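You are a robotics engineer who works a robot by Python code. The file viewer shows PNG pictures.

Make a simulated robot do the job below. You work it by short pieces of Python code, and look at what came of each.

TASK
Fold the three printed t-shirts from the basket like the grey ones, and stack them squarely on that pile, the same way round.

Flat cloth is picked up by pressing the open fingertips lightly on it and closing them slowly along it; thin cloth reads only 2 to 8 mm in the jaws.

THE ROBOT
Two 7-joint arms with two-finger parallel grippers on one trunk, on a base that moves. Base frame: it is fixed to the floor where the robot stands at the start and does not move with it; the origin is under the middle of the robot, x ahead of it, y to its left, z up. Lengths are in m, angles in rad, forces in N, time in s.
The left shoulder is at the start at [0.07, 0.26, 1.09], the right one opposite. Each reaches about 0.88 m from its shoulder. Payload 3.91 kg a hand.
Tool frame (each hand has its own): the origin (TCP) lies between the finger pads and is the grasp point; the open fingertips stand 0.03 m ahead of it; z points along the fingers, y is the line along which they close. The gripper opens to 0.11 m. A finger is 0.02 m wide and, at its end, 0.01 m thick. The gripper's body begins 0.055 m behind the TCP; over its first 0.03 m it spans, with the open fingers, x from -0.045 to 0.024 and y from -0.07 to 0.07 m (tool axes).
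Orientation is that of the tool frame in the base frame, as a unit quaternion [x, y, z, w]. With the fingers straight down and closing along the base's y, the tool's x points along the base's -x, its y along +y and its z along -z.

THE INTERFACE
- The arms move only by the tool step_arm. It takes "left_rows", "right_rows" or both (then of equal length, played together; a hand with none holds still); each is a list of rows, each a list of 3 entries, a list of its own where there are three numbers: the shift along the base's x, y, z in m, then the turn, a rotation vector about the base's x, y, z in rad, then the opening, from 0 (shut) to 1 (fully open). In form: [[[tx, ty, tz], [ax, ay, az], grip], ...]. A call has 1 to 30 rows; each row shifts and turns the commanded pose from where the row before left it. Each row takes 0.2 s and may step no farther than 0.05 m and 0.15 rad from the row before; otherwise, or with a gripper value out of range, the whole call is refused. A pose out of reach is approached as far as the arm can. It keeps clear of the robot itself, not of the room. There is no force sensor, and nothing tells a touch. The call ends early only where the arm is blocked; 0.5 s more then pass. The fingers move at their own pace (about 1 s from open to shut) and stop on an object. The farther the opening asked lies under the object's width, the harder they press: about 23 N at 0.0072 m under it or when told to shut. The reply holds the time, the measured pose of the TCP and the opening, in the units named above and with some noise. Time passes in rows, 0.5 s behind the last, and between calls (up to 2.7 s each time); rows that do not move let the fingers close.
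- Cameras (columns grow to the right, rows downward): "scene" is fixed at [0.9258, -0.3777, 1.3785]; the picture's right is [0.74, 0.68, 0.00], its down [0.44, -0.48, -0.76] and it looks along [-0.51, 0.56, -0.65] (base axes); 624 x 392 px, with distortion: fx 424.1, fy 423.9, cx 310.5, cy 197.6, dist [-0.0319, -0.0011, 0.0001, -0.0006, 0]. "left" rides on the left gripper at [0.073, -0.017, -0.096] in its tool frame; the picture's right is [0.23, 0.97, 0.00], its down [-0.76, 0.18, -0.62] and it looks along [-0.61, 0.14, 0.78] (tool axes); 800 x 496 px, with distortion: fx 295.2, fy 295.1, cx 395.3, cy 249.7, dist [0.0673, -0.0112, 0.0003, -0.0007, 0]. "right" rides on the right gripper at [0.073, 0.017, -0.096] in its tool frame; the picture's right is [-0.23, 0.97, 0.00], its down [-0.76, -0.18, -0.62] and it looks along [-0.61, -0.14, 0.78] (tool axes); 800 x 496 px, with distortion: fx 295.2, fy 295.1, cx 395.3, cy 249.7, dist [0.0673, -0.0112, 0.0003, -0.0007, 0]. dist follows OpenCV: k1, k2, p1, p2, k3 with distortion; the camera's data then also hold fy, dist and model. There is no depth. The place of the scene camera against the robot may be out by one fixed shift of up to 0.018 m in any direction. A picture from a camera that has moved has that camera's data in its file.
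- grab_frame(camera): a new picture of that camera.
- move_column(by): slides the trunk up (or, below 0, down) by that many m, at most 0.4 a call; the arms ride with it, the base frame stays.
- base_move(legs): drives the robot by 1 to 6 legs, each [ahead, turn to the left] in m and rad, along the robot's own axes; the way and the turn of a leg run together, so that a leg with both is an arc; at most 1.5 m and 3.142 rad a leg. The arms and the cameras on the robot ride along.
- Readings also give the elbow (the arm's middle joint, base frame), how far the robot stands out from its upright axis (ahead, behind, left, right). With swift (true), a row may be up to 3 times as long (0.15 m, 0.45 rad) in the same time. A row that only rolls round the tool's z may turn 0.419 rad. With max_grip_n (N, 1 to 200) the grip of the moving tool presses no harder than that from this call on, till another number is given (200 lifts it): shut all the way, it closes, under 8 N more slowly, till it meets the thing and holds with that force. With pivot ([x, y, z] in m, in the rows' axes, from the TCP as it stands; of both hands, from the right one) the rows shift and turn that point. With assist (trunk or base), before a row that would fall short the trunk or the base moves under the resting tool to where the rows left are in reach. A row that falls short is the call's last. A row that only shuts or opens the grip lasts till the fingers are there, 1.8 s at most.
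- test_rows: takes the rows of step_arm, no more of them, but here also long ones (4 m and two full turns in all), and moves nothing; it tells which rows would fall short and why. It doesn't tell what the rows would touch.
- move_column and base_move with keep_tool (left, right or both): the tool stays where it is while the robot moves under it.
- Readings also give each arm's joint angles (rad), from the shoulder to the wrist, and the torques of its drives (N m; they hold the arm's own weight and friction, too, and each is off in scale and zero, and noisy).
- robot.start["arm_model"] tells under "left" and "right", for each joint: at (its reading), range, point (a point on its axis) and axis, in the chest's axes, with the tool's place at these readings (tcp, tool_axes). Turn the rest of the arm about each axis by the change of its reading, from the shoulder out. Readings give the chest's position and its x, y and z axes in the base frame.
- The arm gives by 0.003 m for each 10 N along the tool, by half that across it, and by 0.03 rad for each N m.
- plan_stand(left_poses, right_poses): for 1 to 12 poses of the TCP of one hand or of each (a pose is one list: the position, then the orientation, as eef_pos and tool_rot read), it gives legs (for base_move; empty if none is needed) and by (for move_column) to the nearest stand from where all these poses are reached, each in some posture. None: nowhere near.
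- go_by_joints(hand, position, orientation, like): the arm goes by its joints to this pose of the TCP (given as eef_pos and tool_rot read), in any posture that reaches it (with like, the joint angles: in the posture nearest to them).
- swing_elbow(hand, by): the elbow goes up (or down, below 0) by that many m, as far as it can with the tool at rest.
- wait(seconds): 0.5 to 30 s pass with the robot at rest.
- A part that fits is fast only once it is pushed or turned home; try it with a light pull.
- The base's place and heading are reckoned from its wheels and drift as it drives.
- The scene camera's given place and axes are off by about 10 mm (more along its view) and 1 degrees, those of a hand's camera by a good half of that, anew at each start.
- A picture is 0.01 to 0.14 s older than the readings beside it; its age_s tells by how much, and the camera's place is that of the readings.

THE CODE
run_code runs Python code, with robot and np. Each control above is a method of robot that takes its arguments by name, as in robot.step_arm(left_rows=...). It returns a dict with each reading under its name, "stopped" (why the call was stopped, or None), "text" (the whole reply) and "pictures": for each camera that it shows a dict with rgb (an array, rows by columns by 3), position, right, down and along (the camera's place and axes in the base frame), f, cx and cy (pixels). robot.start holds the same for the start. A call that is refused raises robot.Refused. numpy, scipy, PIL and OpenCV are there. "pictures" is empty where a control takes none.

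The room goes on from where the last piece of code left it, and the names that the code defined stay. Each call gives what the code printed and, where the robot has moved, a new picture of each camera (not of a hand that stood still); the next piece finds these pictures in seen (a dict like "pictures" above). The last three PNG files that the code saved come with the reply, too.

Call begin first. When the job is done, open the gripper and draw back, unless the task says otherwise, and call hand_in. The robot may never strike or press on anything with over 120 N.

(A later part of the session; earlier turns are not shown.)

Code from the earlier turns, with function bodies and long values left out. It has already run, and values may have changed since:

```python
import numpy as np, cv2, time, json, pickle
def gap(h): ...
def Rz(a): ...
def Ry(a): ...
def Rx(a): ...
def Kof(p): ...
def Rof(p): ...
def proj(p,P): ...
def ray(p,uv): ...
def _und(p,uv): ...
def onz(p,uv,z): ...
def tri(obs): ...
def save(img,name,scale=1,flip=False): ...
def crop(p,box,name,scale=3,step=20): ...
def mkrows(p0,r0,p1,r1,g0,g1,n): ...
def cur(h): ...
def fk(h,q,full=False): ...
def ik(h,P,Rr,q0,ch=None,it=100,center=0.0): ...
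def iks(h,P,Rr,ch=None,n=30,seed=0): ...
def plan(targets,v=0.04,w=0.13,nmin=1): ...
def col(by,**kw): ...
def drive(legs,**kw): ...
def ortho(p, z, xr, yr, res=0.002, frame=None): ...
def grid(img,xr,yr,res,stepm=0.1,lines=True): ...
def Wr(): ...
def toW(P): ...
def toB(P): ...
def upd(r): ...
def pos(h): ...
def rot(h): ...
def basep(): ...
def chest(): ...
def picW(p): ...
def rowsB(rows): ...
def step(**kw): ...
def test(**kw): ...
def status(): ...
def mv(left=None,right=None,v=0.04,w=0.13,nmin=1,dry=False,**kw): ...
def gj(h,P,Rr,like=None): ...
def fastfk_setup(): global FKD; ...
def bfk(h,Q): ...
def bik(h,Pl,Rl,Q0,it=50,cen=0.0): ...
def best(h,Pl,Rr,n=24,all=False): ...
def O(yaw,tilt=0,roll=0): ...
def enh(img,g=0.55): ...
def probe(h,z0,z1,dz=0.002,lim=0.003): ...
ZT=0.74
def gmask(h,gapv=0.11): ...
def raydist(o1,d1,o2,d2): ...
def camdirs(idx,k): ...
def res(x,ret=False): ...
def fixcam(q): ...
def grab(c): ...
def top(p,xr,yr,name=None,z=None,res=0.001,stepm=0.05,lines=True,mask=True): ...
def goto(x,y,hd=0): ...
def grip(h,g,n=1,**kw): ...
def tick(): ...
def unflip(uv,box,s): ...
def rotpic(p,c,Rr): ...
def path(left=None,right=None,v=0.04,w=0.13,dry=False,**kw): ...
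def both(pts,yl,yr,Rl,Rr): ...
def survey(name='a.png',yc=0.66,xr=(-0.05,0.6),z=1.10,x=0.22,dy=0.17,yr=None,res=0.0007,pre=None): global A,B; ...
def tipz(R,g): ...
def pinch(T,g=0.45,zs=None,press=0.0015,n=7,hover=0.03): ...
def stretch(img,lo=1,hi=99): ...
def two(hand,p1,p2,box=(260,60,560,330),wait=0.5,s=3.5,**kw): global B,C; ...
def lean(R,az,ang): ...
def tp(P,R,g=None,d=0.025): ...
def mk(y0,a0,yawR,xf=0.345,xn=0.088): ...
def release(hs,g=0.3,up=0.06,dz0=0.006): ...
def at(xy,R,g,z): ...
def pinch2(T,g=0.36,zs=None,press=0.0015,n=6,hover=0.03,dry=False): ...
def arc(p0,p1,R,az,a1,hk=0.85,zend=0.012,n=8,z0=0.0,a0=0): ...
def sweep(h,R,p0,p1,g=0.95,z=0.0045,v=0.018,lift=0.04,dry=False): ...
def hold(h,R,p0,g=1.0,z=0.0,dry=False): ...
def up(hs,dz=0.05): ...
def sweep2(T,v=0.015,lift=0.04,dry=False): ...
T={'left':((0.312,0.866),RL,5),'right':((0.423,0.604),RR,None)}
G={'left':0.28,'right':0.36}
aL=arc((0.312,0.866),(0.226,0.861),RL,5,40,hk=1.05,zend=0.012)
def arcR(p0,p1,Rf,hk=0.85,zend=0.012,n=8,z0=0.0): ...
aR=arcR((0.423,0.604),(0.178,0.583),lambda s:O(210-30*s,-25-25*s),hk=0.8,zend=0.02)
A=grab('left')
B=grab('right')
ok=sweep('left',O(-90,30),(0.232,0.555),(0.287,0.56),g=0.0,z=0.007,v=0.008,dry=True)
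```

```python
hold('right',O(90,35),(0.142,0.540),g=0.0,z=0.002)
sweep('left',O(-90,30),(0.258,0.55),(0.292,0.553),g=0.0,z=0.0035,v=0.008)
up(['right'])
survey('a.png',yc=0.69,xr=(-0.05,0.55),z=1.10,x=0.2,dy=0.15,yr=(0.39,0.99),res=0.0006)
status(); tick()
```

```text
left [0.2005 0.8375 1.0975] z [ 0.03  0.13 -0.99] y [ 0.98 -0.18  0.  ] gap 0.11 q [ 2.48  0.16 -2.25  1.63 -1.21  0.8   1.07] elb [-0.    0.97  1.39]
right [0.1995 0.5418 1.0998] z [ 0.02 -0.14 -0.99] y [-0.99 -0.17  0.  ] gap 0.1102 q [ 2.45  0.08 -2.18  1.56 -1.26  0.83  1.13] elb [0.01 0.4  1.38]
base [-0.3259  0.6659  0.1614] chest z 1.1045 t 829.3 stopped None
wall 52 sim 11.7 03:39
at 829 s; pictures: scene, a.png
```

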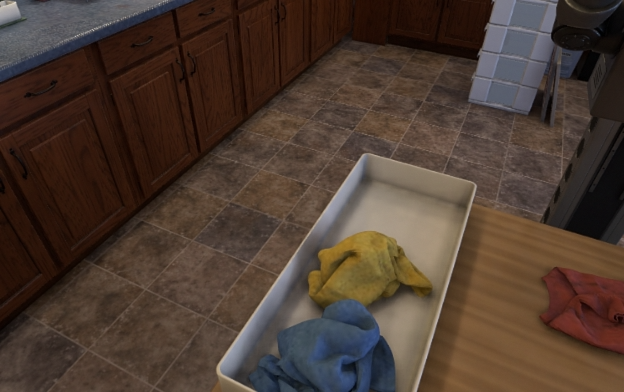

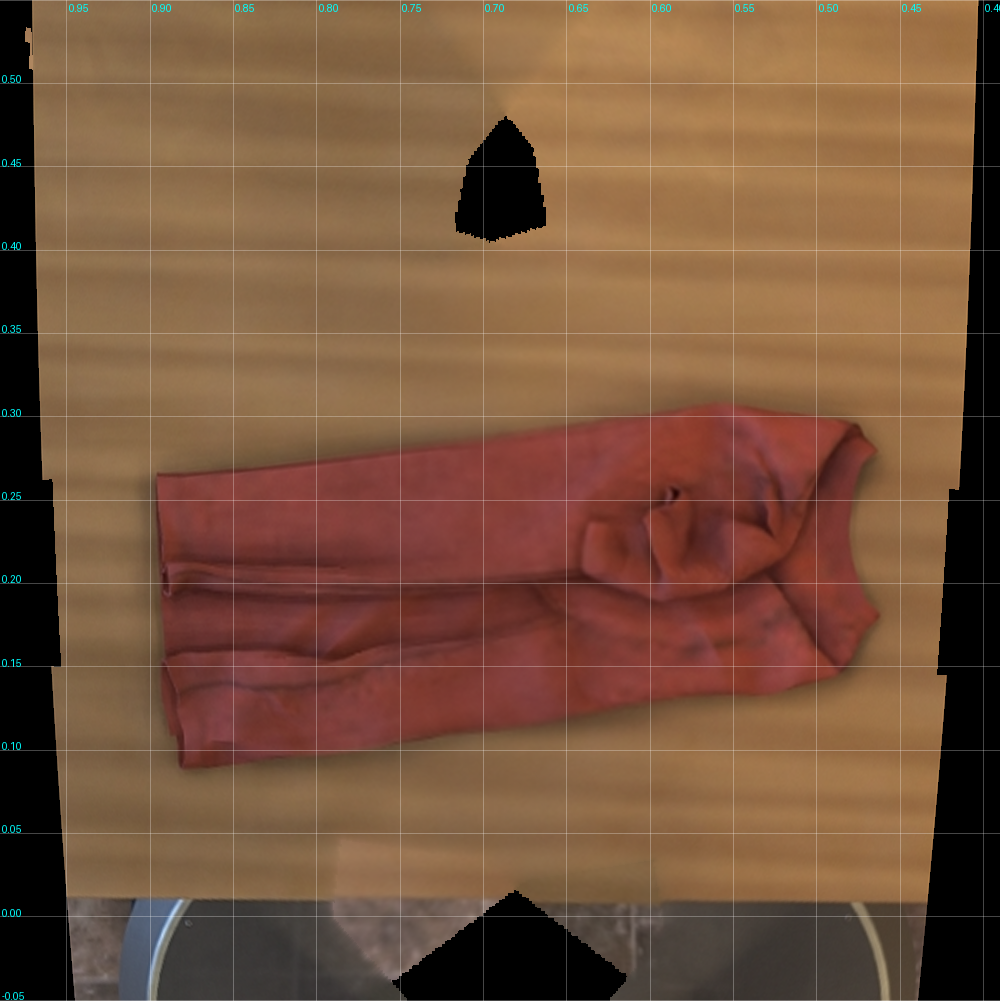

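```python
hold('left',O(-90,35),(0.275,0.655),g=0.0,z=0.002)
ok=sweep('right',O(90,20),(0.285,0.603),(0.15,0.606),g=0.0,z=0.016,v=0.012,dry=True)
if ok: sweep('right',O(90,20),(0.285,0.603),(0.15,0.606),g=0.0,z=0.016,v=0.012)
up(['left'])
survey('a.png',yc=0.69,xr=(-0.05,0.55),z=1.10,x=0.2,dy=0.15,yr=(0.39,0.99),res=0.0006)
status(); tick()
```

```text
24 rows; every row is in reach
left [0.1992 0.8384 1.0983] z [ 0.03  0.13 -0.99] y [ 0.98 -0.18  0.  ] gap 0.1093 q [ 2.46  0.18 -2.22  1.64 -1.23  0.78  1.08] elb [-0.    0.97  1.39]
right [0.1989 0.541  1.1035] z [ 0.02 -0.13 -0.99] y [-0.99 -0.17  0.01] gap 0.1095 q [ 2.43  0.09 -2.16  1.56 -1.29  0.81  1.11] elb [0.01 0.4  1.38]
base [-0.326   0.6659  0.1614] chest z 1.1091 t 839.9 stopped None
wall 53 sim 10.6 03:40
at 840 s; pictures: scene, a.png
```

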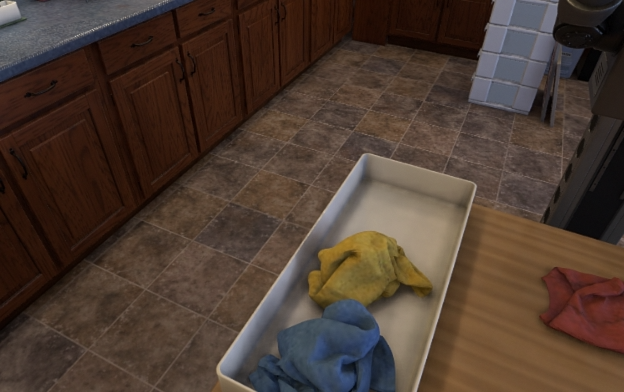

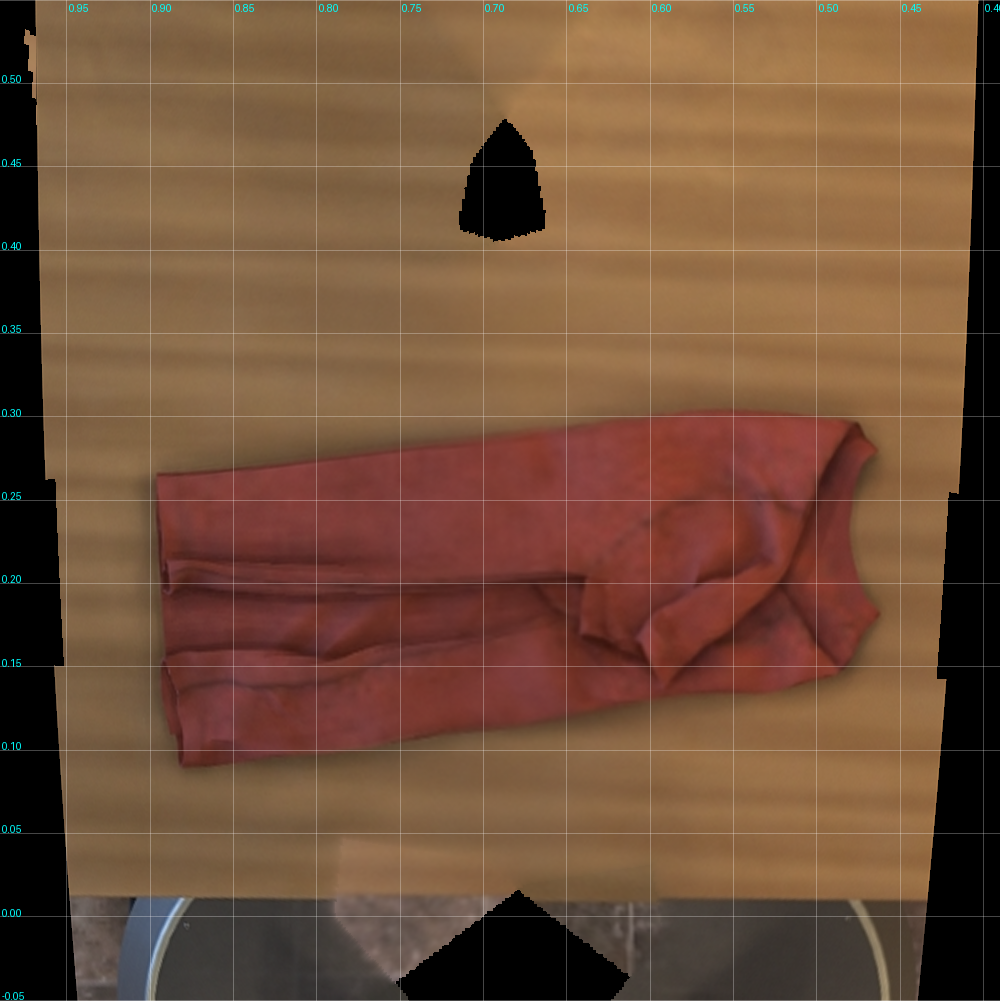

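```python
def halfplan(far,near,pf0,pn0,pf1,pn1,yawf,yawn,tf,tn,a1,az,g=0.3,hk=0.8,zend=0.022,n=12):
    Rf=O(yawf,tf);Rn=O(yawn,tn)
    T={far:(pf0,Rf,az),near:(pn0,Rn,az)}
    u_,d_=pinch2(T,g=g,dry=True)
    Aa={far:arcR(pf0,pf1,lambda s:lean(Rf,az,a1*s),hk=hk,zend=zend,n=n),near:arcR(pn0,pn1,lambda s:lean(Rn,az,a1*s),hk=hk,zend=zend,n=n)}
    full={h:u_[h]+[(d_[h],T[h][1])]+Aa[h] for h in T}
    return T,Aa,full
pf0,pn0=(0.241,0.852),(0.124,0.842); pf1,pn1=(0.275,0.53),(0.158,0.52)
for far,near,yf,yn in [('right','left',186,-174),('left','right',-174,186)]:
    for tf,tn,a1 in [(0,-25,0),(-15,-35,0),(-15,-35,20),(-25,-45,20)]:
        T,Aa,full=halfplan(far,near,pf0,pn0,pf1,pn1,yf,yn,tf,tn,a1,96)
        print(far,tf,tn,a1,end=': '); path(**full,v=0.048,w=0.145,dry=True)
```

```text
right 0 -25 0: 25 rows; left hand would fall short: row 24, 25 (row 24: joint 2, 5 at its end (1 is at the shoulder); short by 0.035 m and 0.0 rad; no clear posture reaches the last pose from here; it does with the tool turned by [-0.244, -0.105, 0.0] rad about the base axes; with assist the robot looks for a place from which the rows are in reach)
right hand would fall short: row 8, 9, 10, 11 (row 8: the arm would meet the robot's body; short by 0.023 m and 0.087 rad; another posture of the arm reaches the last pose; with assist the robot looks for a place from which the rows are in reach)
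right -15 -35 0: 25 rows; left hand would fall short: row 21, 23, 24, 25 (row 21: the arm would meet the robot's body; short by 0.01 m and 0.0 rad; another posture of the arm reaches the last pose; with assist the robot looks for a place from which the rows are in reach)
right hand would fall short: row 6, 10, 11 (row 6: the arm would meet the other arm; short by 0.029 m and 0.105 rad; another posture of the arm reaches the last pose; with assist the robot looks for a place from which the rows are in reach)
right -15 -35 20: 25 rows; left hand would fall short: row 20, 21, 22, 23, 24, 25 (row 20: the arm would meet the robot's body; short by 0.032 m and 0.017 rad; no clear posture reaches the last pose from here; it does with the tool turned by [-0.192, 0.087, -0.157] rad about the base axes; with assist the robot looks for a place from which the rows are in reach)
right hand would fall short: row 6, 10, 11 (row 6: the arm would meet the other arm; short by 0.029 m and 0.105 rad; another posture of the arm reaches the last pose; with assist the robot looks for a place from which the rows are in reach)
right -25 -45 20: 25 rows; left hand would fall short: row 9, 10, 11, 12, 13, 19, 20, 21, 22, 23, 24, 25 (row 9: the arm would meet the other arm; short by 0.01 m and 0.052 rad; no clear posture reaches the last pose from here; it does with the tool turned by [-0.175, 0.07, -0.192] rad about the base axes; with assist the robot looks for a place from which the rows are in reach)
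right hand would fall short: row 5, 6, 9, 12 (row 5: the arm would meet the other arm; short by 0.018 m and 0.07 rad; another posture of the arm reaches the last pose; with assist the robot looks for a place from which the rows are in reach)
left 0 -25 0: 25 rows; left hand would fall short: row 22, 23, 24, 25 (row 22: joint 2 at its end (1 is at the shoulder); short by 0.015 m and 0.0 rad; no clear posture reaches the last pose from here; it does with the base 0.2 m ahead and 0.0 to the left; it does with the tool turned by [-0.244, 0.105, 0.0] rad about the base axes; with assist the robot looks for a place from which the rows are in reach)
right hand would fall short: row 8, 10, 11 (row 8: the arm would meet the robot's body; short by 0.02 m and 0.07 rad; another posture of the arm reaches the last pose; with assist the robot looks for a place from which the rows are in reach)
left -15 -35 0: 25 rows; left hand would fall short: row 24, 25 (row 24: joint 2, 5 at its end (1 is at the shoulder); short by 0.032 m and 0.0 rad; no clear posture reaches the last pose from here; it does with the tool turned by [-0.244, -0.105, 0.0] rad about the base axes; with assist the robot looks for a place from which the rows are in reach)
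right hand would fall short: row 7, 9, 10, 11, 12 (row 7: the arm would meet the robot's body; short by 0.02 m and 0.07 rad; another posture of the arm reaches the last pose; with assist the robot looks for a place from which the rows are in reach)
left -15 -35 20: 25 rows; left hand would fall short: row 21, 22, 23, 24, 25 (row 21: joint 2, 5 at its end (1 is at the shoulder); short by 0.011 m and 0.017 rad; no clear posture reaches the last pose from here; it does with the tool turned by [-0.436, 0.209, -0.209] rad about the base axes; with assist the robot looks for a place from which the rows are in reach)
right hand would fall short: row 7, 9, 10, 11, 12 (row 7: the arm would meet the robot's body; short by 0.02 m and 0.07 rad; another posture of the arm reaches the last pose; with assist the robot looks for a place from which the rows are in reach)
left -25 -45 20: 26 rows; left hand would fall short: row 16, 18, 23, 24, 25, 26 (row 16: the arm would meet the other arm; short by 0.016 m and 0.017 rad; no clear posture reaches the last pose from here; it does with the tool turned by [-0.454, -0.192, -0.175] rad about the base axes; with assist the robot looks for a place from which the rows are in reach)
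right hand would fall short: row 7, 9, 10, 11, 12 (row 7: the arm would meet the robot's body; short by 0.011 m and 0.035 rad; another posture of the arm reaches the last pose; with assist the robot looks for a place from which the rows are in reach)
at 840 s; pictures: scene
```

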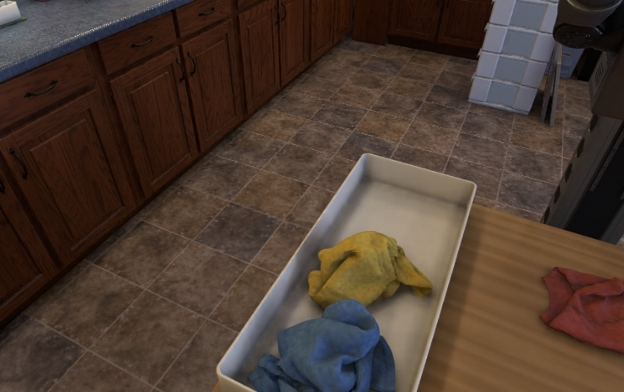

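```python
def halfX(yc,x0,x1,tl,a1,g=0.3,hk=0.8,zend=0.022,n=12,dy=0.06,a0=0):
    RL=lean(O(-90,tl),0,a0);RR=lean(O(90,tl),0,a0)
    T={'left':((x0,yc+dy),RL,0),'right':((x0,yc-dy),RR,0)}
    u_,d_=pinch2(T,g=g,dry=True)
    Aa={h:arcR(T[h][0],(x1,T[h][0][1]),lambda s:lean(T[h][1],0,a1*s),hk=hk,zend=zend,n=n) for h in T}
    full={h:u_[h]+[(d_[h],T[h][1])]+Aa[h] for h in T}
    return T,Aa,full
for x0,tl,a1 in [(0.35,20,35),(0.37,20,35),(0.39,20,35),(0.39,30,35),(0.41,30,35)]:
    T,Aa,full=halfX(0.666,x0,x0-0.34,tl,a1)
    print(x0,tl,a1,end=': '); path(**full,v=0.048,w=0.145,dry=True)
```

```text
0.35 20 35: 21 rows; left hand would fall short: row 18, 19, 20, 21 (row 18: joint 4 at its end (1 is at the shoulder); short by 0.029 m and 0.035 rad; the last pose is in reach with the trunk moved by 0.05 m; with assist the robot looks for a place from which the rows are in reach)
right hand would fall short: row 18, 19, 20, 21 (row 18: joint 4 at its end (1 is at the shoulder); short by 0.03 m and 0.035 rad; the last pose is in reach with the trunk moved by 0.05 m; with assist the robot looks for a place from which the rows are in reach)
0.37 20 35: 22 rows; left hand would fall short: row 19, 20, 21 (row 19: joint 4 at its end (1 is at the shoulder); short by 0.008 m and 0.017 rad; the last pose is in reach with the trunk moved by 0.05 m; with assist the robot looks for a place from which the rows are in reach)
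right hand would fall short: row 19, 20, 21 (row 19: joint 4 at its end (1 is at the shoulder); short by 0.009 m and 0.017 rad; the last pose is in reach with the trunk moved by 0.05 m; with assist the robot looks for a place from which the rows are in reach)
0.39 20 35: 22 rows; left hand would fall short: row 9, 20, 21, 22 (row 9: joint 3 at its end (1 is at the shoulder); short by 0.025 m and 0.0 rad; another posture of the arm reaches the last pose; with assist the robot looks for a place from which the rows are in reach)
right hand would fall short: row 9, 20, 21 (row 9: joint 3 at its end (1 is at the shoulder); short by 0.01 m and 0.0 rad; the last pose is in reach with the trunk moved by 0.05 m; with assist the robot looks for a place from which the rows are in reach)
0.39 30 35: 22 rows; left hand would fall short: row 20, 21 (row 20: joint 3, 4 at its end (1 is at the shoulder); short by 0.016 m and 0.017 rad; another posture of the arm reaches the last pose; with assist the robot looks for a place from which the rows are in reach)
right hand would fall short: row 20, 21 (row 20: joint 4 at its end (1 is at the shoulder); short by 0.027 m and 0.035 rad; the last pose is in reach with the trunk moved by 0.05 m; with assist the robot looks for a place from which the rows are in reach)
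0.41 30 35: 22 rows; left hand would fall short: row 8, 9, 20, 21 (row 8: joint 3 at its end (1 is at the shoulder); short by 0.007 m and 0.0 rad; another posture of the arm reaches the last pose; with assist the robot looks for a place from which the rows are in reach)
right hand would fall short: row 9, 20, 21 (row 9: joint 3 at its end (1 is at the shoulder); short by 0.037 m and 0.0 rad; another posture of the arm reaches the last pose; with assist the robot looks for a place from which the rows are in reach)
at 840 s; pictures: scene
```

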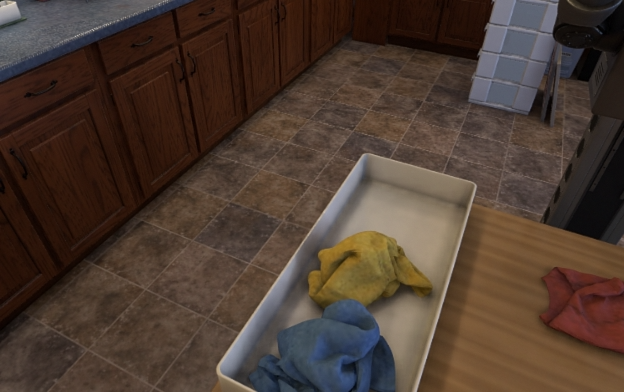

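```python
def turnplan(c0,c1,a0,a1,dl,dr,tl=(0,-20),tr=(0,-10),z=(0.003,0.003),n=12,yr_off=0):
    """a: azimuth from hem to collar; hem hand = left at dl from centre, collar hand = right"""
    L=[];R=[]
    for i in range(n+1):
        s=i/n; a=a0+(a1-a0)*s; c=np.array(c0)+(np.array(c1)-np.array(c0))*s; u=np.array([np.cos(np.radians(a)),np.sin(np.radians(a))])
        RL=O(a,tl[0]+(tl[1]-tl[0])*s); RR=O(a+360+yr_off,tr[0]+(tr[1]-tr[0])*s)
        L.append((at(c-u*dl,RL,1.0,ZT+z[0]),RL,1.0)); R.append((at(c+u*dr,RR,1.0,ZT+z[1]),RR,1.0))
    return L,R
def pre(W_): return [(W_[0][0]+[0,0,0.07],W_[0][1],W_[0][2]),(W_[0][0]+[0,0,0.018],W_[0][1],W_[0][2])]
for yc in (0.68,0.62,0.58):
  for tr in [(0,0),(0,-20),(0,15)]:
    L,R=turnplan((0.199,0.678),(0.178,yc),-84,-180,0.18,0.135,tr=tr)
    print(yc,tr,end=' '); path(left=pre(L)+L,right=[([0.21,0.54,1.0],O(190,0),1.0)]+pre(R)[1:]+R,v=0.048,w=0.145,dry=True)
```

```text
0.68 (0, 0) 35 rows; every row is in reach
0.68 (0, -20) 35 rows; every row is in reach
0.68 (0, 15) 35 rows; every row is in reach
0.62 (0, 0) 35 rows; every row is in reach
0.62 (0, -20) 35 rows; every row is in reach
0.62 (0, 15) 35 rows; every row is in reach
0.58 (0, 0) 35 rows; left hand would fall short: row 17, 18 (row 17: joint 2 at its end (1 is at the shoulder); short by 0.013 m and 0.052 rad; another posture of the arm reaches the last pose; with assist the robot looks for a place from which the rows are in reach)
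0.58 (0, -20) 35 rows; left hand would fall short: row 17, 18 (row 17: joint 2 at its end (1 is at the shoulder); short by 0.013 m and 0.052 rad; another posture of the arm reaches the last pose; with assist the robot looks for a place from which the rows are in reach)
0.58 (0, 15) 35 rows; left hand would fall short: row 17, 18 (row 17: joint 2 at its end (1 is at the shoulder); short by 0.013 m and 0.052 rad; another posture of the arm reaches the last pose; with assist the robot looks for a place from which the rows are in reach)
at 840 s; pictures: scene
```

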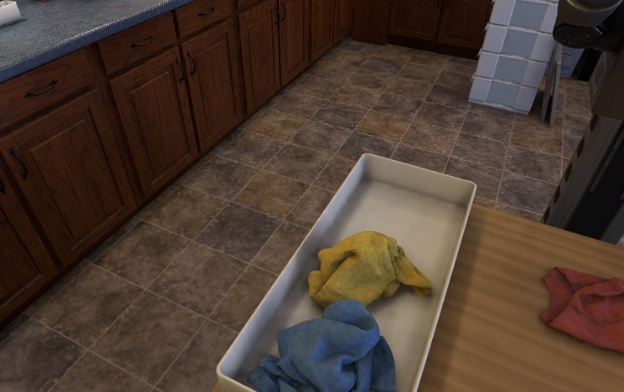

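```python
L,R=turnplan((0.202,0.678),(0.178,0.666),-83,-180,0.18,0.135,tr=(0,-10))
path(right=[([0.21,0.54,1.0],O(190,0),1.0)],v=0.048,w=0.145)
ok=path(left=pre(L),right=pre(R),v=[0.048,0.025],w=0.145)
if ok:
    path(left=L[:1],right=R[:1],v=0.007)
    print(pos('left')-L[0][0],pos('right')-R[0][0])
    path(left=L[1:7],right=R[1:7],v=0.016)
status(); tick()
```

```text
[-0.0002 -0.0006  0.0007] [0.0002 0.0019 0.0031]
left [0.3041 0.8025 0.7745] z [ 0.11  0.13 -0.99] y [ 0.75 -0.66 -0.  ] gap 0.1093 q [ 1.69  0.05 -2.2   1.19 -1.09  0.18  0.45] elb [0.12 0.92 1.14]
right [0.0988 0.5716 0.7759] z [ 0.06  0.07 -1.  ] y [ 0.75 -0.66  0.  ] gap 0.1095 q [ 1.71  0.23 -2.06  2.08 -1.05 -0.17 -0.62] elb [0.12 0.35 1.15]
base [-0.3259  0.6659  0.1614] chest z 1.1119 t 850.0 stopped None
wall 182 sim 10.1 03:43
at 850 s; pictures: scene, right, left
```

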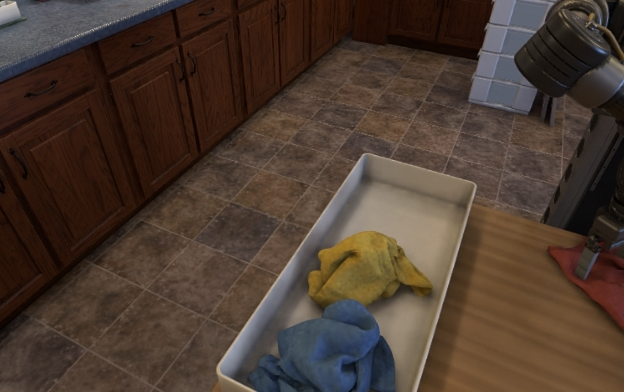

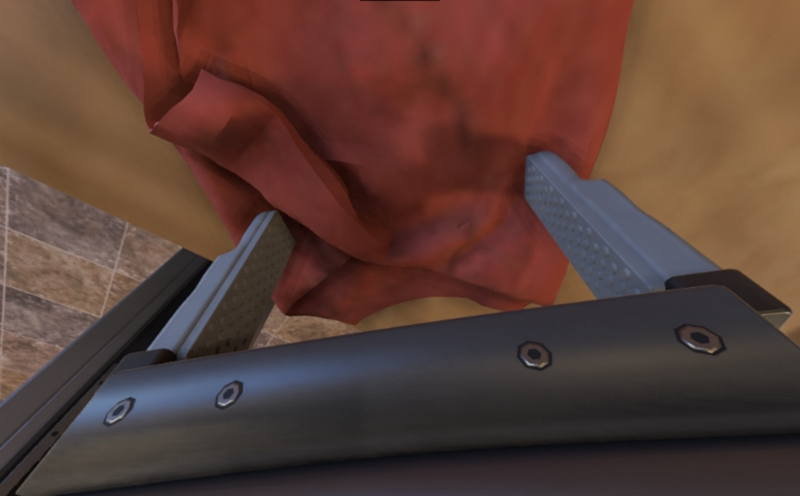

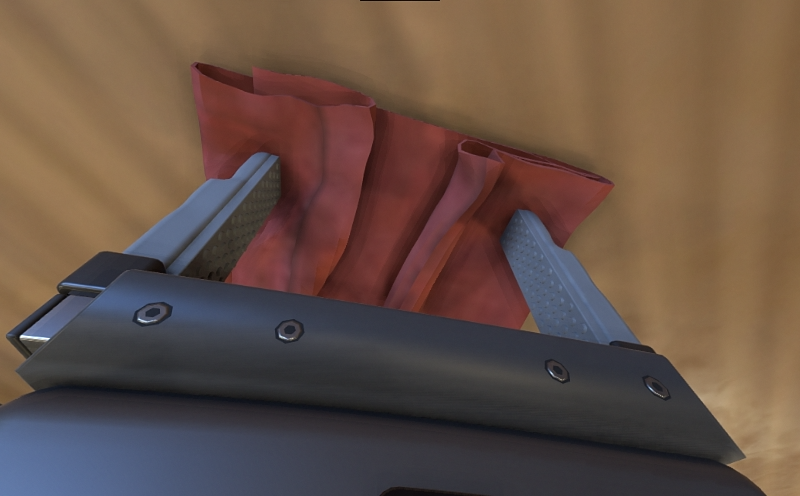

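```python
path(left=L[7:],right=R[7:],v=0.016)
up(['left','right'],0.06)
def surveyX(name='a.png',yc=0.666,xr=(-0.12,0.48),z=1.08,x=0.18,dy=0.13,pre=None,res=0.0006):
    survey(name,yc=yc,xr=xr,z=z,x=x,dy=dy,yr=(yc-0.3,yc+0.3),res=res,pre=pre)
surveyX(pre=[([0.28,0.82,0.95],O(-140,-10),1.0),([0.1,0.52,0.95],O(140,-8),1.0)])
status(); tick()
```

```text
left [0.1809 0.7951 1.0766] z [ 0.02  0.13 -0.99] y [ 0.98 -0.18 -0.  ] gap 0.1093 q [ 2.42  0.13 -2.13  1.68 -1.23  0.75  1.22] elb [0.01 0.95 1.38]
right [0.1793 0.5396 1.0808] z [ 0.02 -0.13 -0.99] y [-0.98 -0.17  0.  ] gap 0.1095 q [ 2.43  0.14 -2.12  1.69 -1.24  0.76  1.23] elb [0.01 0.38 1.38]
base [-0.3259  0.6659  0.1614] chest z 1.1033 t 857.4 stopped None
wall 45 sim 7.4 03:43
at 857 s; pictures: scene, right, left, a.png
```

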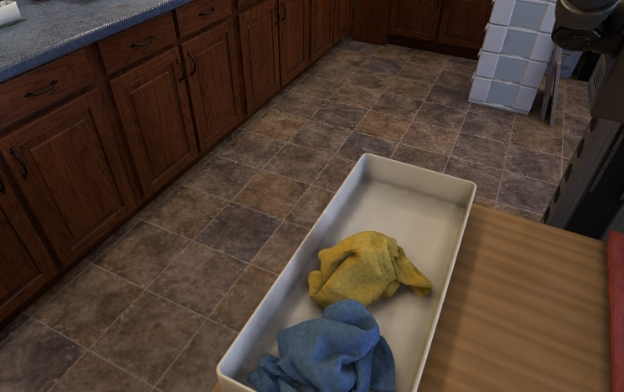

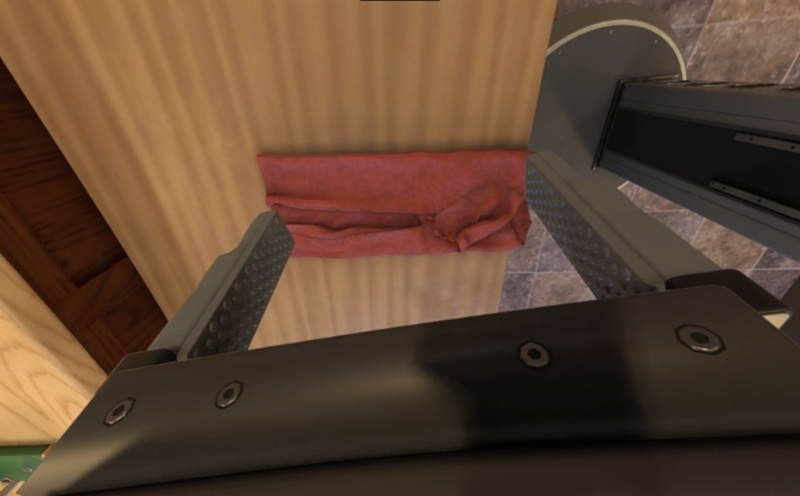

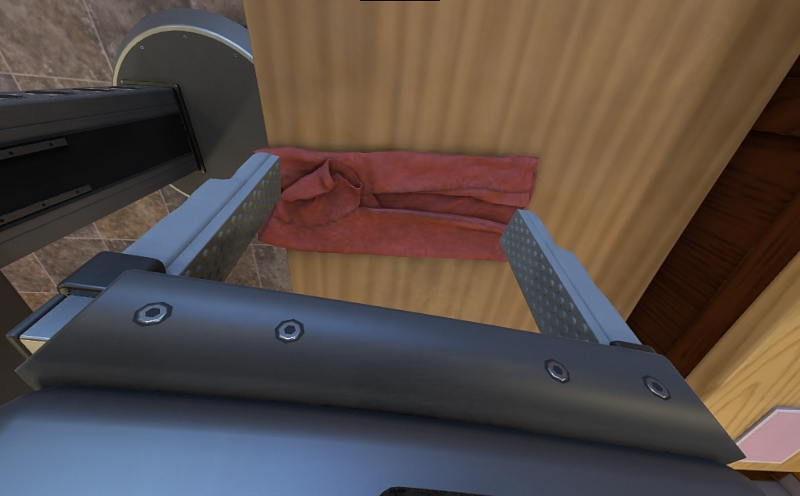

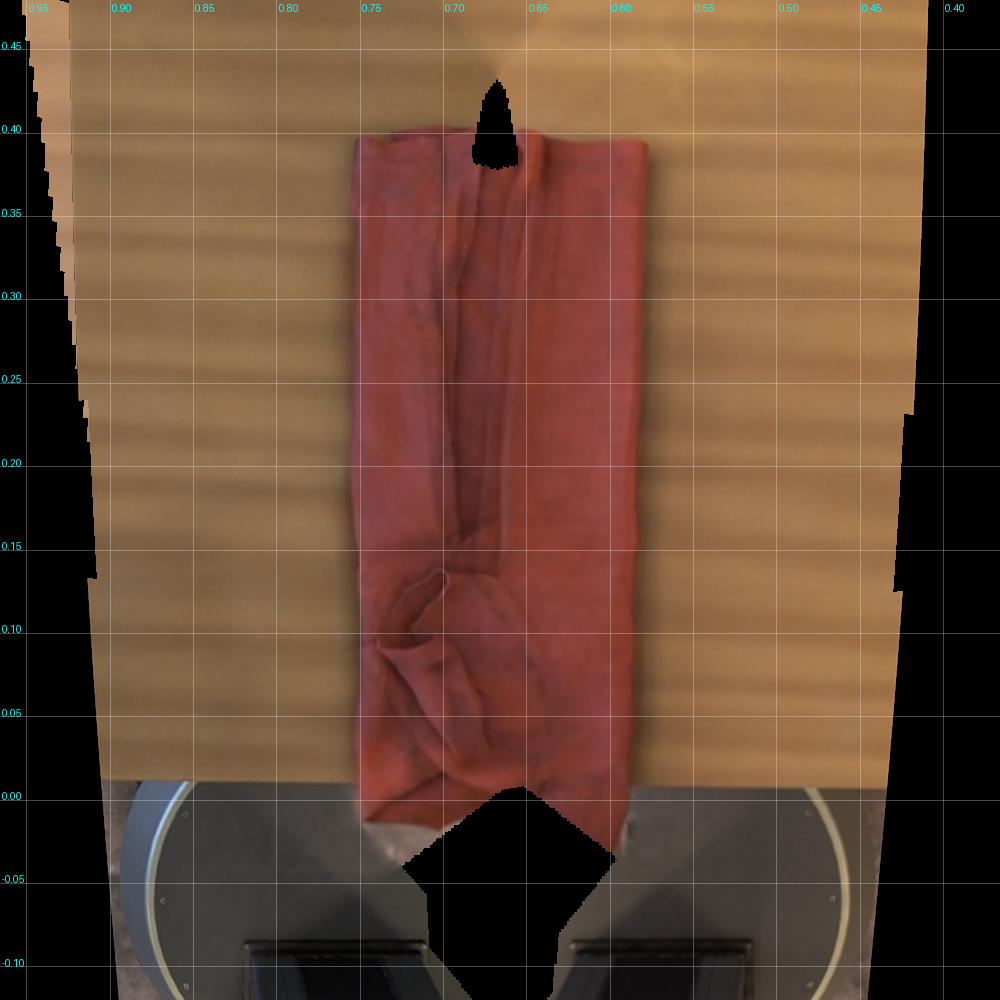

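```python
RL=O(-90,20);RR=O(90,20); yl,yr=0.727,0.610
T={'left':((0.348,yl),RL,0),'right':((0.346,yr),RR,0)}
u_,d_=pinch2(T,g=0.36,dry=True)
def seq(pts,yl=yl,yr=yr,RL=RL,RR=RR):
    return dict(left=[(at((x,yl),lean(RL,0,a),0,z),lean(RL,0,a)) for x,z,a in pts],right=[(at((x,yr),lean(RR,0,a),0,z),lean(RR,0,a)) for x,z,a in pts])
S1=seq([(0.338,ZT+0.035,4),(0.305,ZT+0.08,12),(0.24,ZT+0.12,25)])
ok=path(left=u_['left']+[(d_['left'],RL)]+S1['left'],right=u_['right']+[(d_['right'],RR)]+S1['right'],dry=True)
if ok:
    pinch2(T,g=0.36,press=0.0005)
    path(**S1,v=0.025)
status(); tick()
```

```text
18 rows; every row is in reach
{'left': array([-0.0008, -0.0017,  0.0039]), 'right': array([-0.0005,  0.0031,  0.005 ])}
gap {'left': 0.007, 'right': 0.0063}
left [0.2266 0.7391 0.8914] z [ 0.4  -0.35 -0.85] y [ 0.91 -0.    0.42] gap 0.0045 q [ 1.92  0.37 -2.05  1.98 -0.76 -0.25  1.46] elb [0.09 1.04 1.22]
right [0.228  0.603  0.8946] z [ 0.4   0.35 -0.85] y [-0.91 -0.   -0.42] gap 0.0051 q [ 1.94  0.36 -2.05  1.99 -0.77 -0.25  1.5 ] elb [0.1  0.3  1.22]
base [-0.3259  0.6659  0.1614] chest z 1.1055 t 864.7 stopped None
wall 64 sim 7.3 03:45
at 865 s; pictures: scene, right, left
```

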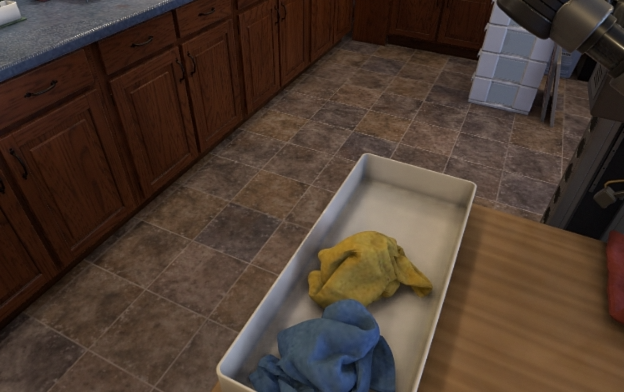

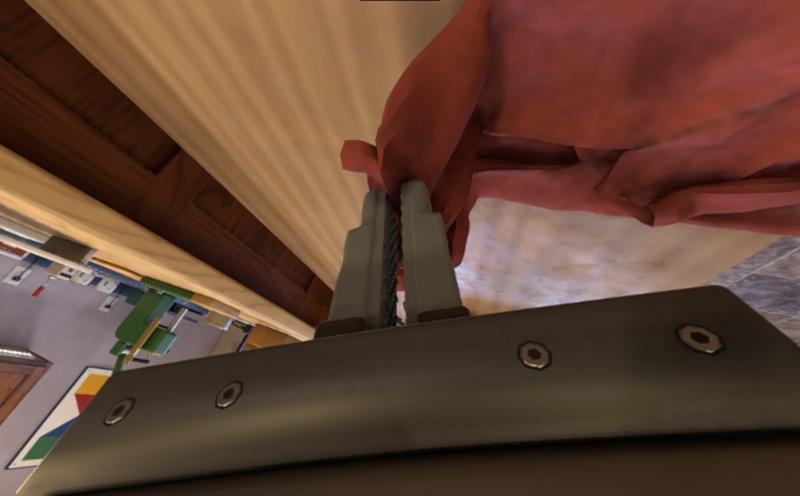

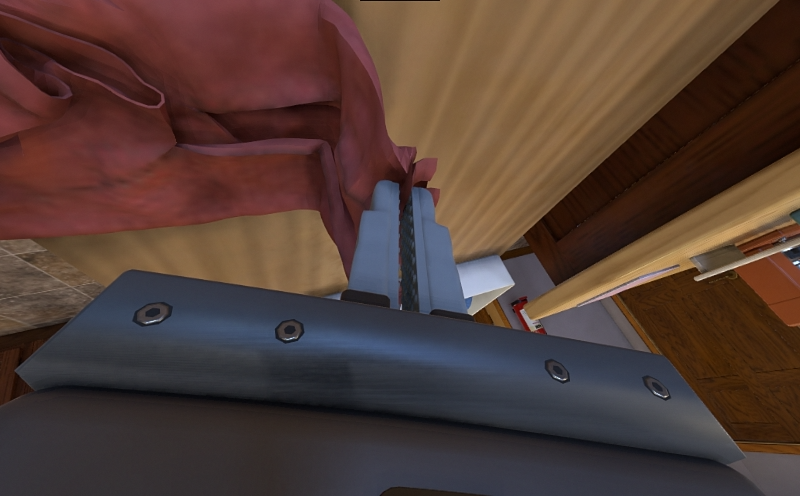

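```python
drive([[-0.125,0]])
status()
S2=seq([(0.065,ZT+0.085,40),(0.035,ZT+0.045,48),(0.028,ZT+0.024,52)])
path(**S2,dry=True); tick()
```

```text
left [0.1029 0.7366 0.8903] z [ 0.4  -0.35 -0.85] y [ 0.9  -0.    0.43] gap 0.0045 q [ 1.92  0.37 -2.05  1.98 -0.76 -0.26  1.46] elb [-0.03  1.04  1.22]
right [0.1028 0.6012 0.8951] z [ 0.4   0.35 -0.85] y [-0.91  0.   -0.42] gap 0.0051 q [ 1.94  0.36 -2.05  1.99 -0.77 -0.25  1.5 ] elb [-0.03  0.3   1.22]
base [-0.4477  0.6637  0.6198] chest z 1.1041 t 867.4 stopped None
6 rows; left hand would fall short: row 6 (row 6: the arm can't take that pose from this posture; short by 0.009 m and 0.035 rad; another posture of the arm reaches the last pose; with assist the robot looks for a place from which the rows are in reach)
right hand would fall short: row 6 (row 6: joint 3, 5 at its end (1 is at the shoulder); short by 0.009 m and 0.035 rad; another posture of the arm reaches the last pose; with assist the robot looks for a place from which the rows are in reach)
wall 35 sim 2.7 03:45
at 867 s; pictures: scene, right, left
```

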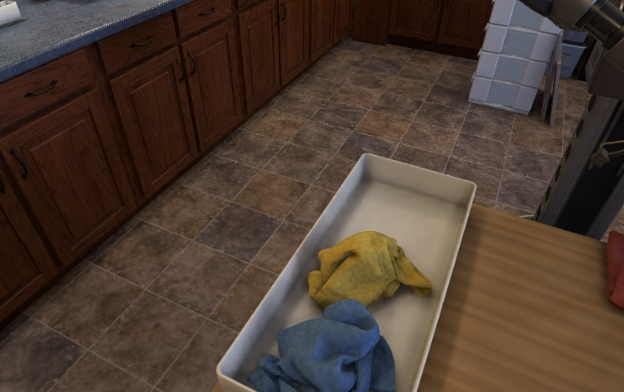

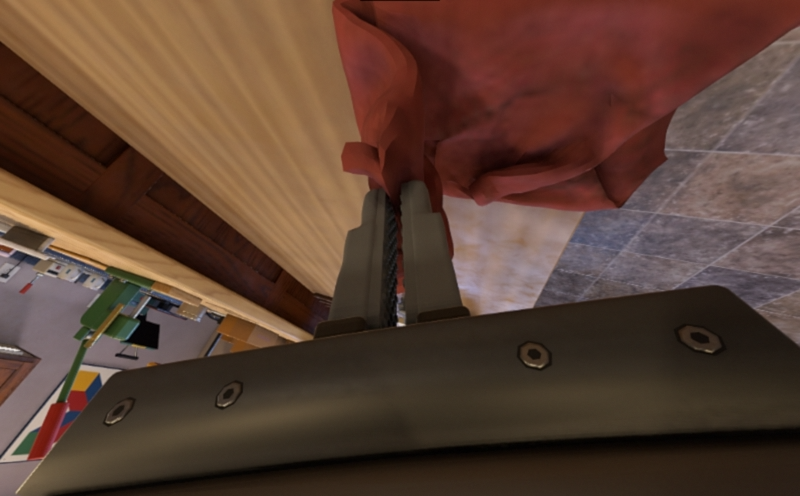

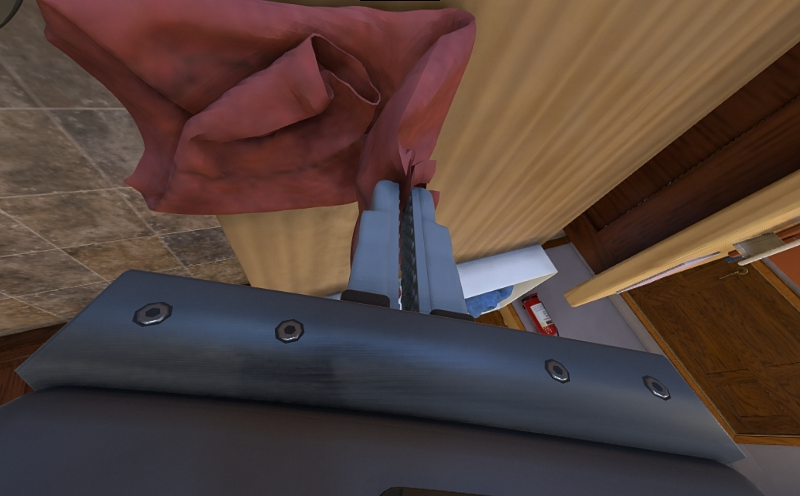

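```python
A=grab('left');B=grab('right')
top(A,(-0.12,0.33),(0.45,0.9),'a.png',res=0.0006,z=ZT+0.005); top(B,(-0.12,0.33),(0.45,0.9),'b.png',res=0.0006,z=ZT+0.005)
S2=seq([(0.065,ZT+0.085,38),(0.035,ZT+0.045,43),(0.028,ZT+0.024,45)])
path(**S2,dry=True)
```

```text
5 rows; every row is in reach
at 867 s; pictures: scene, a.png, b.png
```

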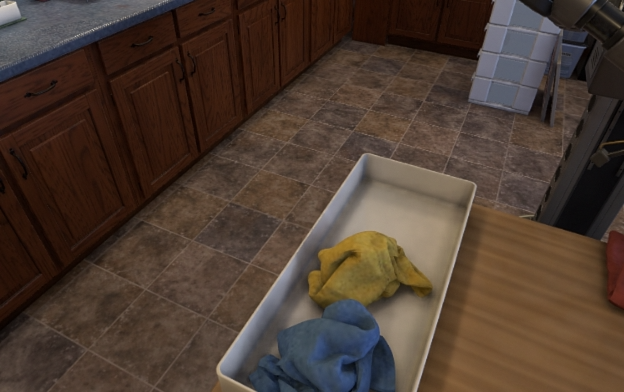

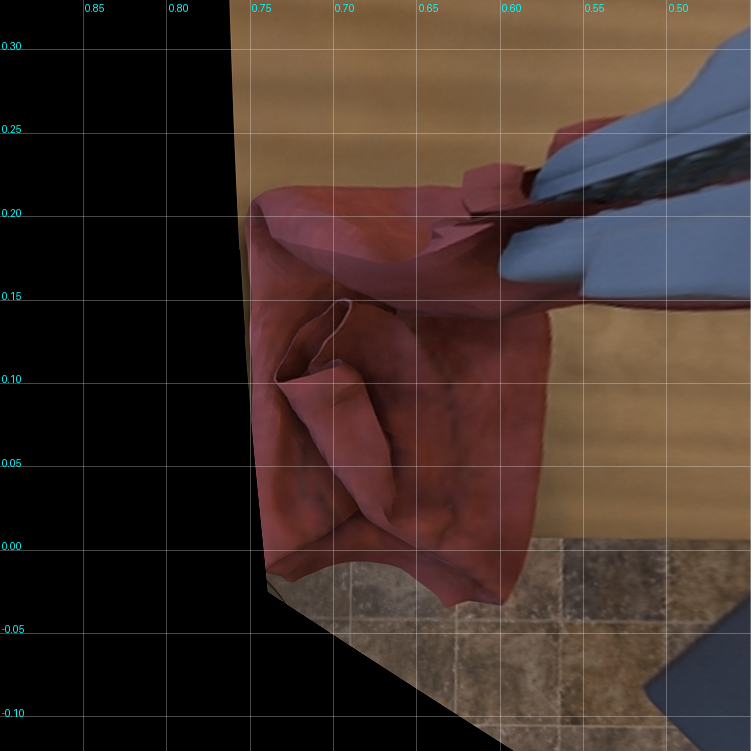

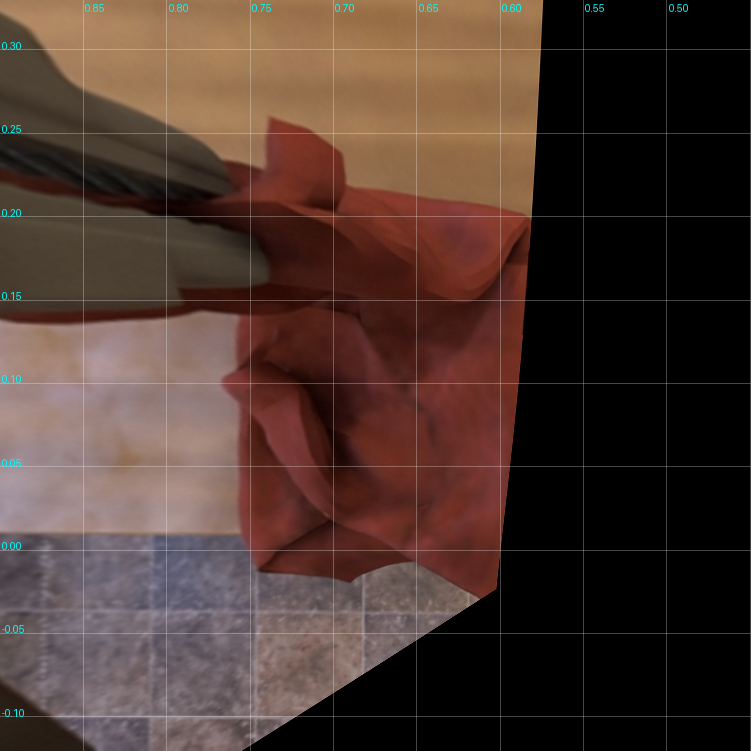

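```python
S2=seq([(0.068,ZT+0.085,38),(0.040,ZT+0.045,43),(0.032,ZT+0.022,45)])
path(**S2,v=0.02)
A=grab('left');B=grab('right'); save(A['rgb'],'b.png'); save(B['rgb'],'c.png')
def rel(hs,steps,v=0.015):
    return path(**{h:[(cur(h)[0]+np.array(d),None,g) for d,g in steps] for h in hs},v=v)
rel(['left','right'],[((-0.004,0,0.008),0.2),((-0.004,0,0.008),0.2),((-0.03,0,0.02),0.2),((-0.05,0,0.06),0.2)])
surveyX(x=0.08,z=1.02,xr=(-0.15,0.45),dy=0.15)
status(); tick()
```

```text
['left hand out of reach, approached as far as the arm can: row 6 (row 6: joint 2, 3, 4, 7 at its end (1 is at the shoulder); short by 0.007 m and 0.0 rad)', 'right hand out of reach, approached as far as the arm can: row 6 (row 6: joint 2, 3, 4 at its end (1 is at the shoulder); short by 0.014 m and 0.0 rad)']
  off left [ 0.0106  0.0018 -0.0204] 0.005
  off right [ 0.0139  0.0007 -0.0264] 0.003
left [0.0802 0.8125 1.0214] z [ 0.03  0.13 -0.99] y [ 0.99 -0.17  0.01] gap 0.1099 q [ 2.28  0.17 -2.12  1.68 -1.24  0.6   1.2 ] elb [-0.08  0.97  1.34]
right [0.0814 0.5143 1.021 ] z [ 0.02 -0.14 -0.99] y [-0.98 -0.18  0.01] gap 0.11 q [ 2.28  0.18 -2.12  1.68 -1.27  0.6   1.19] elb [-0.08  0.36  1.34]
base [-0.4477  0.6637  0.6198] chest z 1.1048 t 874.0 stopped None
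wall 76 sim 6.6 03:46
at 874 s; pictures: scene, right, left, b.png, c.png, a.png
```

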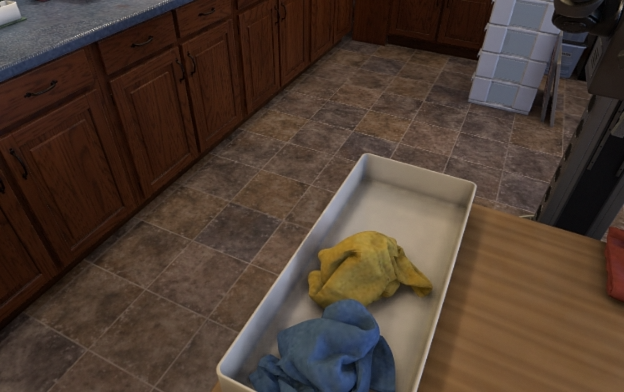

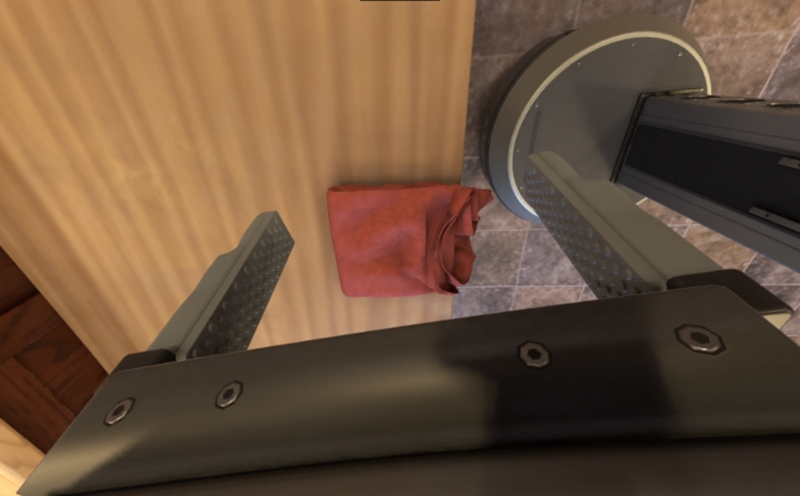

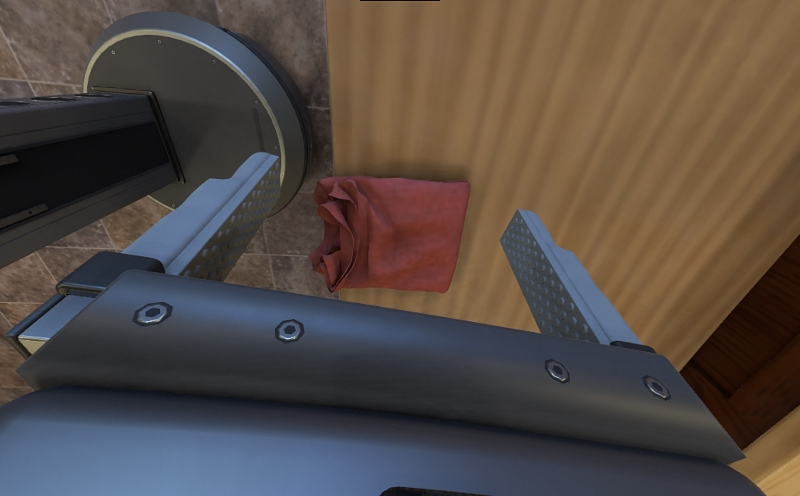

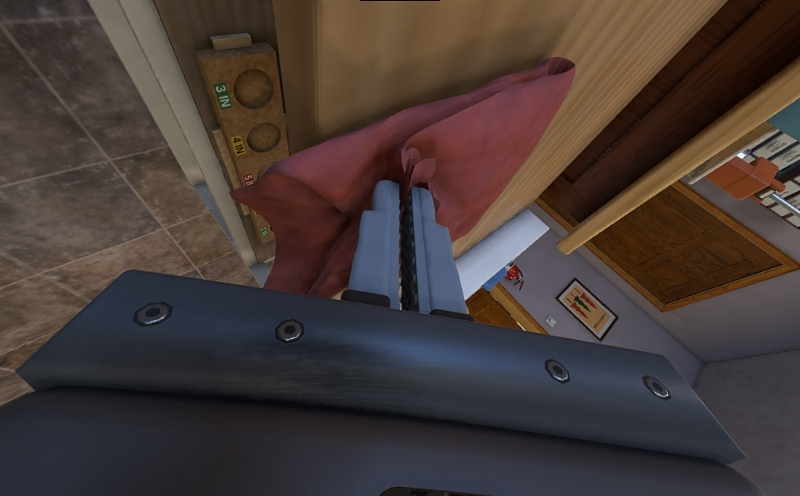

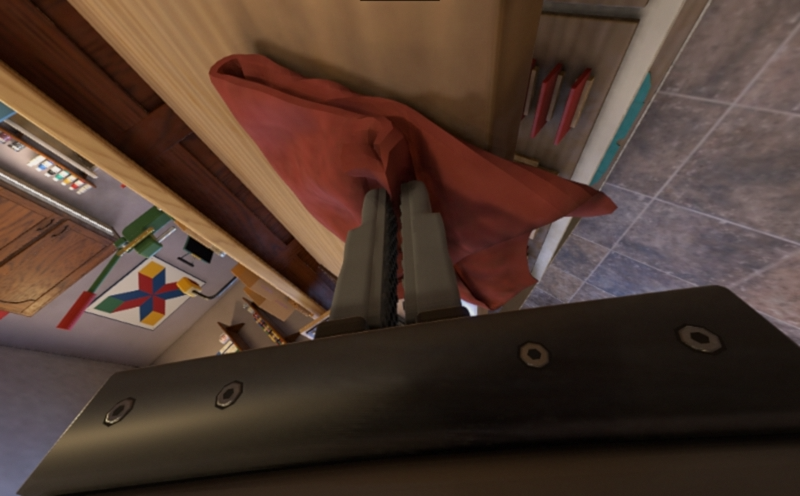

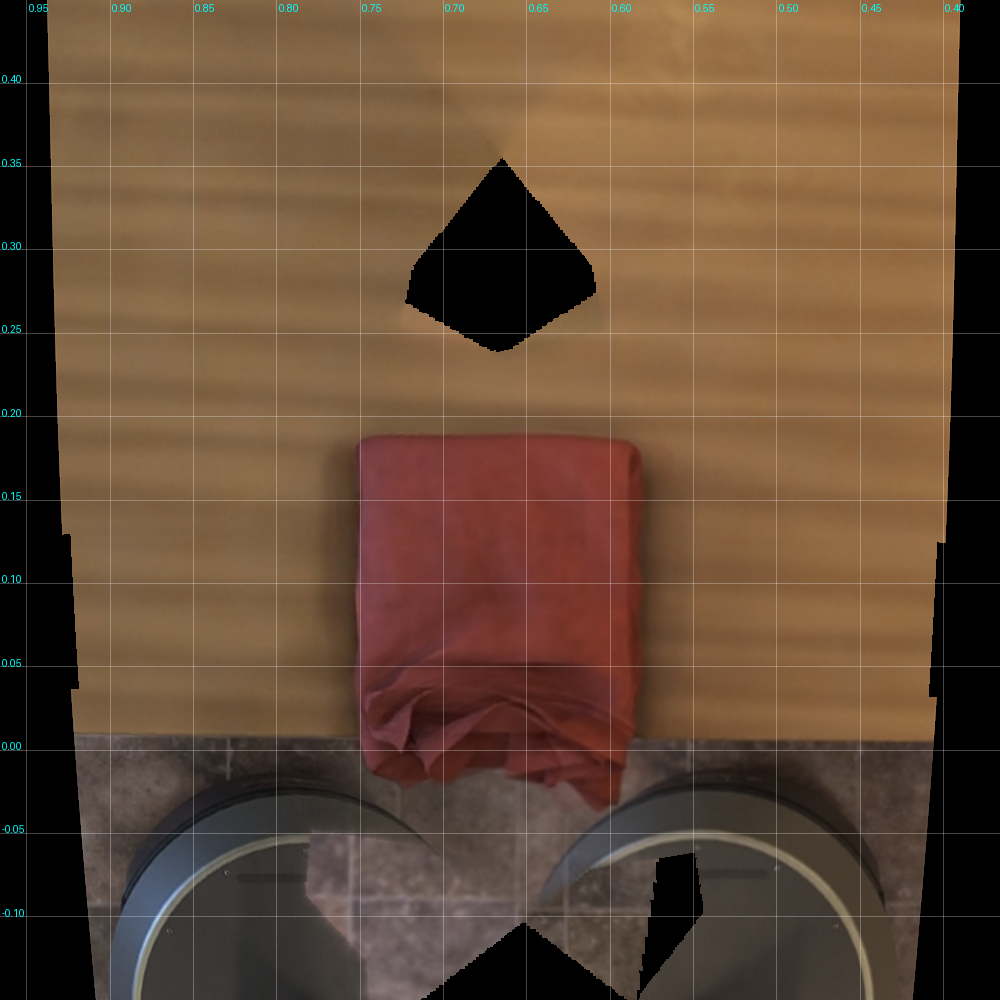

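```python
path(left=[([0.04,0.84,0.81],O(-100,25),1.0)],right=[([0.04,0.49,0.81],O(100,25),1.0)],v=0.048,w=0.145)
A=grab('left');B=grab('right'); save(enh(A['rgb'],0.7)[100:350,200:600],'a.png',2.5,True); save(enh(B['rgb'],0.7)[100:350,200:600],'b.png',2.5,True)
status(); tick()
```

```text
left [0.0404 0.8381 0.8119] z [-0.07 -0.42 -0.91] y [ 0.98 -0.17  0.01] gap 0.1099 q [ 1.78  0.63 -2.12  1.9  -0.73  0.23  1.1 ] elb [-0.06  1.13  1.16]
right [0.0387 0.4886 0.8101] z [-0.07  0.41 -0.91] y [-0.98 -0.18 -0.01] gap 0.11 q [ 1.78  0.66 -2.1   1.92 -0.75  0.22  1.1 ] elb [-0.06  0.19  1.15]
base [-0.4477  0.6637  0.6198] chest z 1.1033 t 875.7 stopped None
wall 17 sim 1.7 03:47
at 876 s; pictures: scene, right, left, a.png, b.png
```

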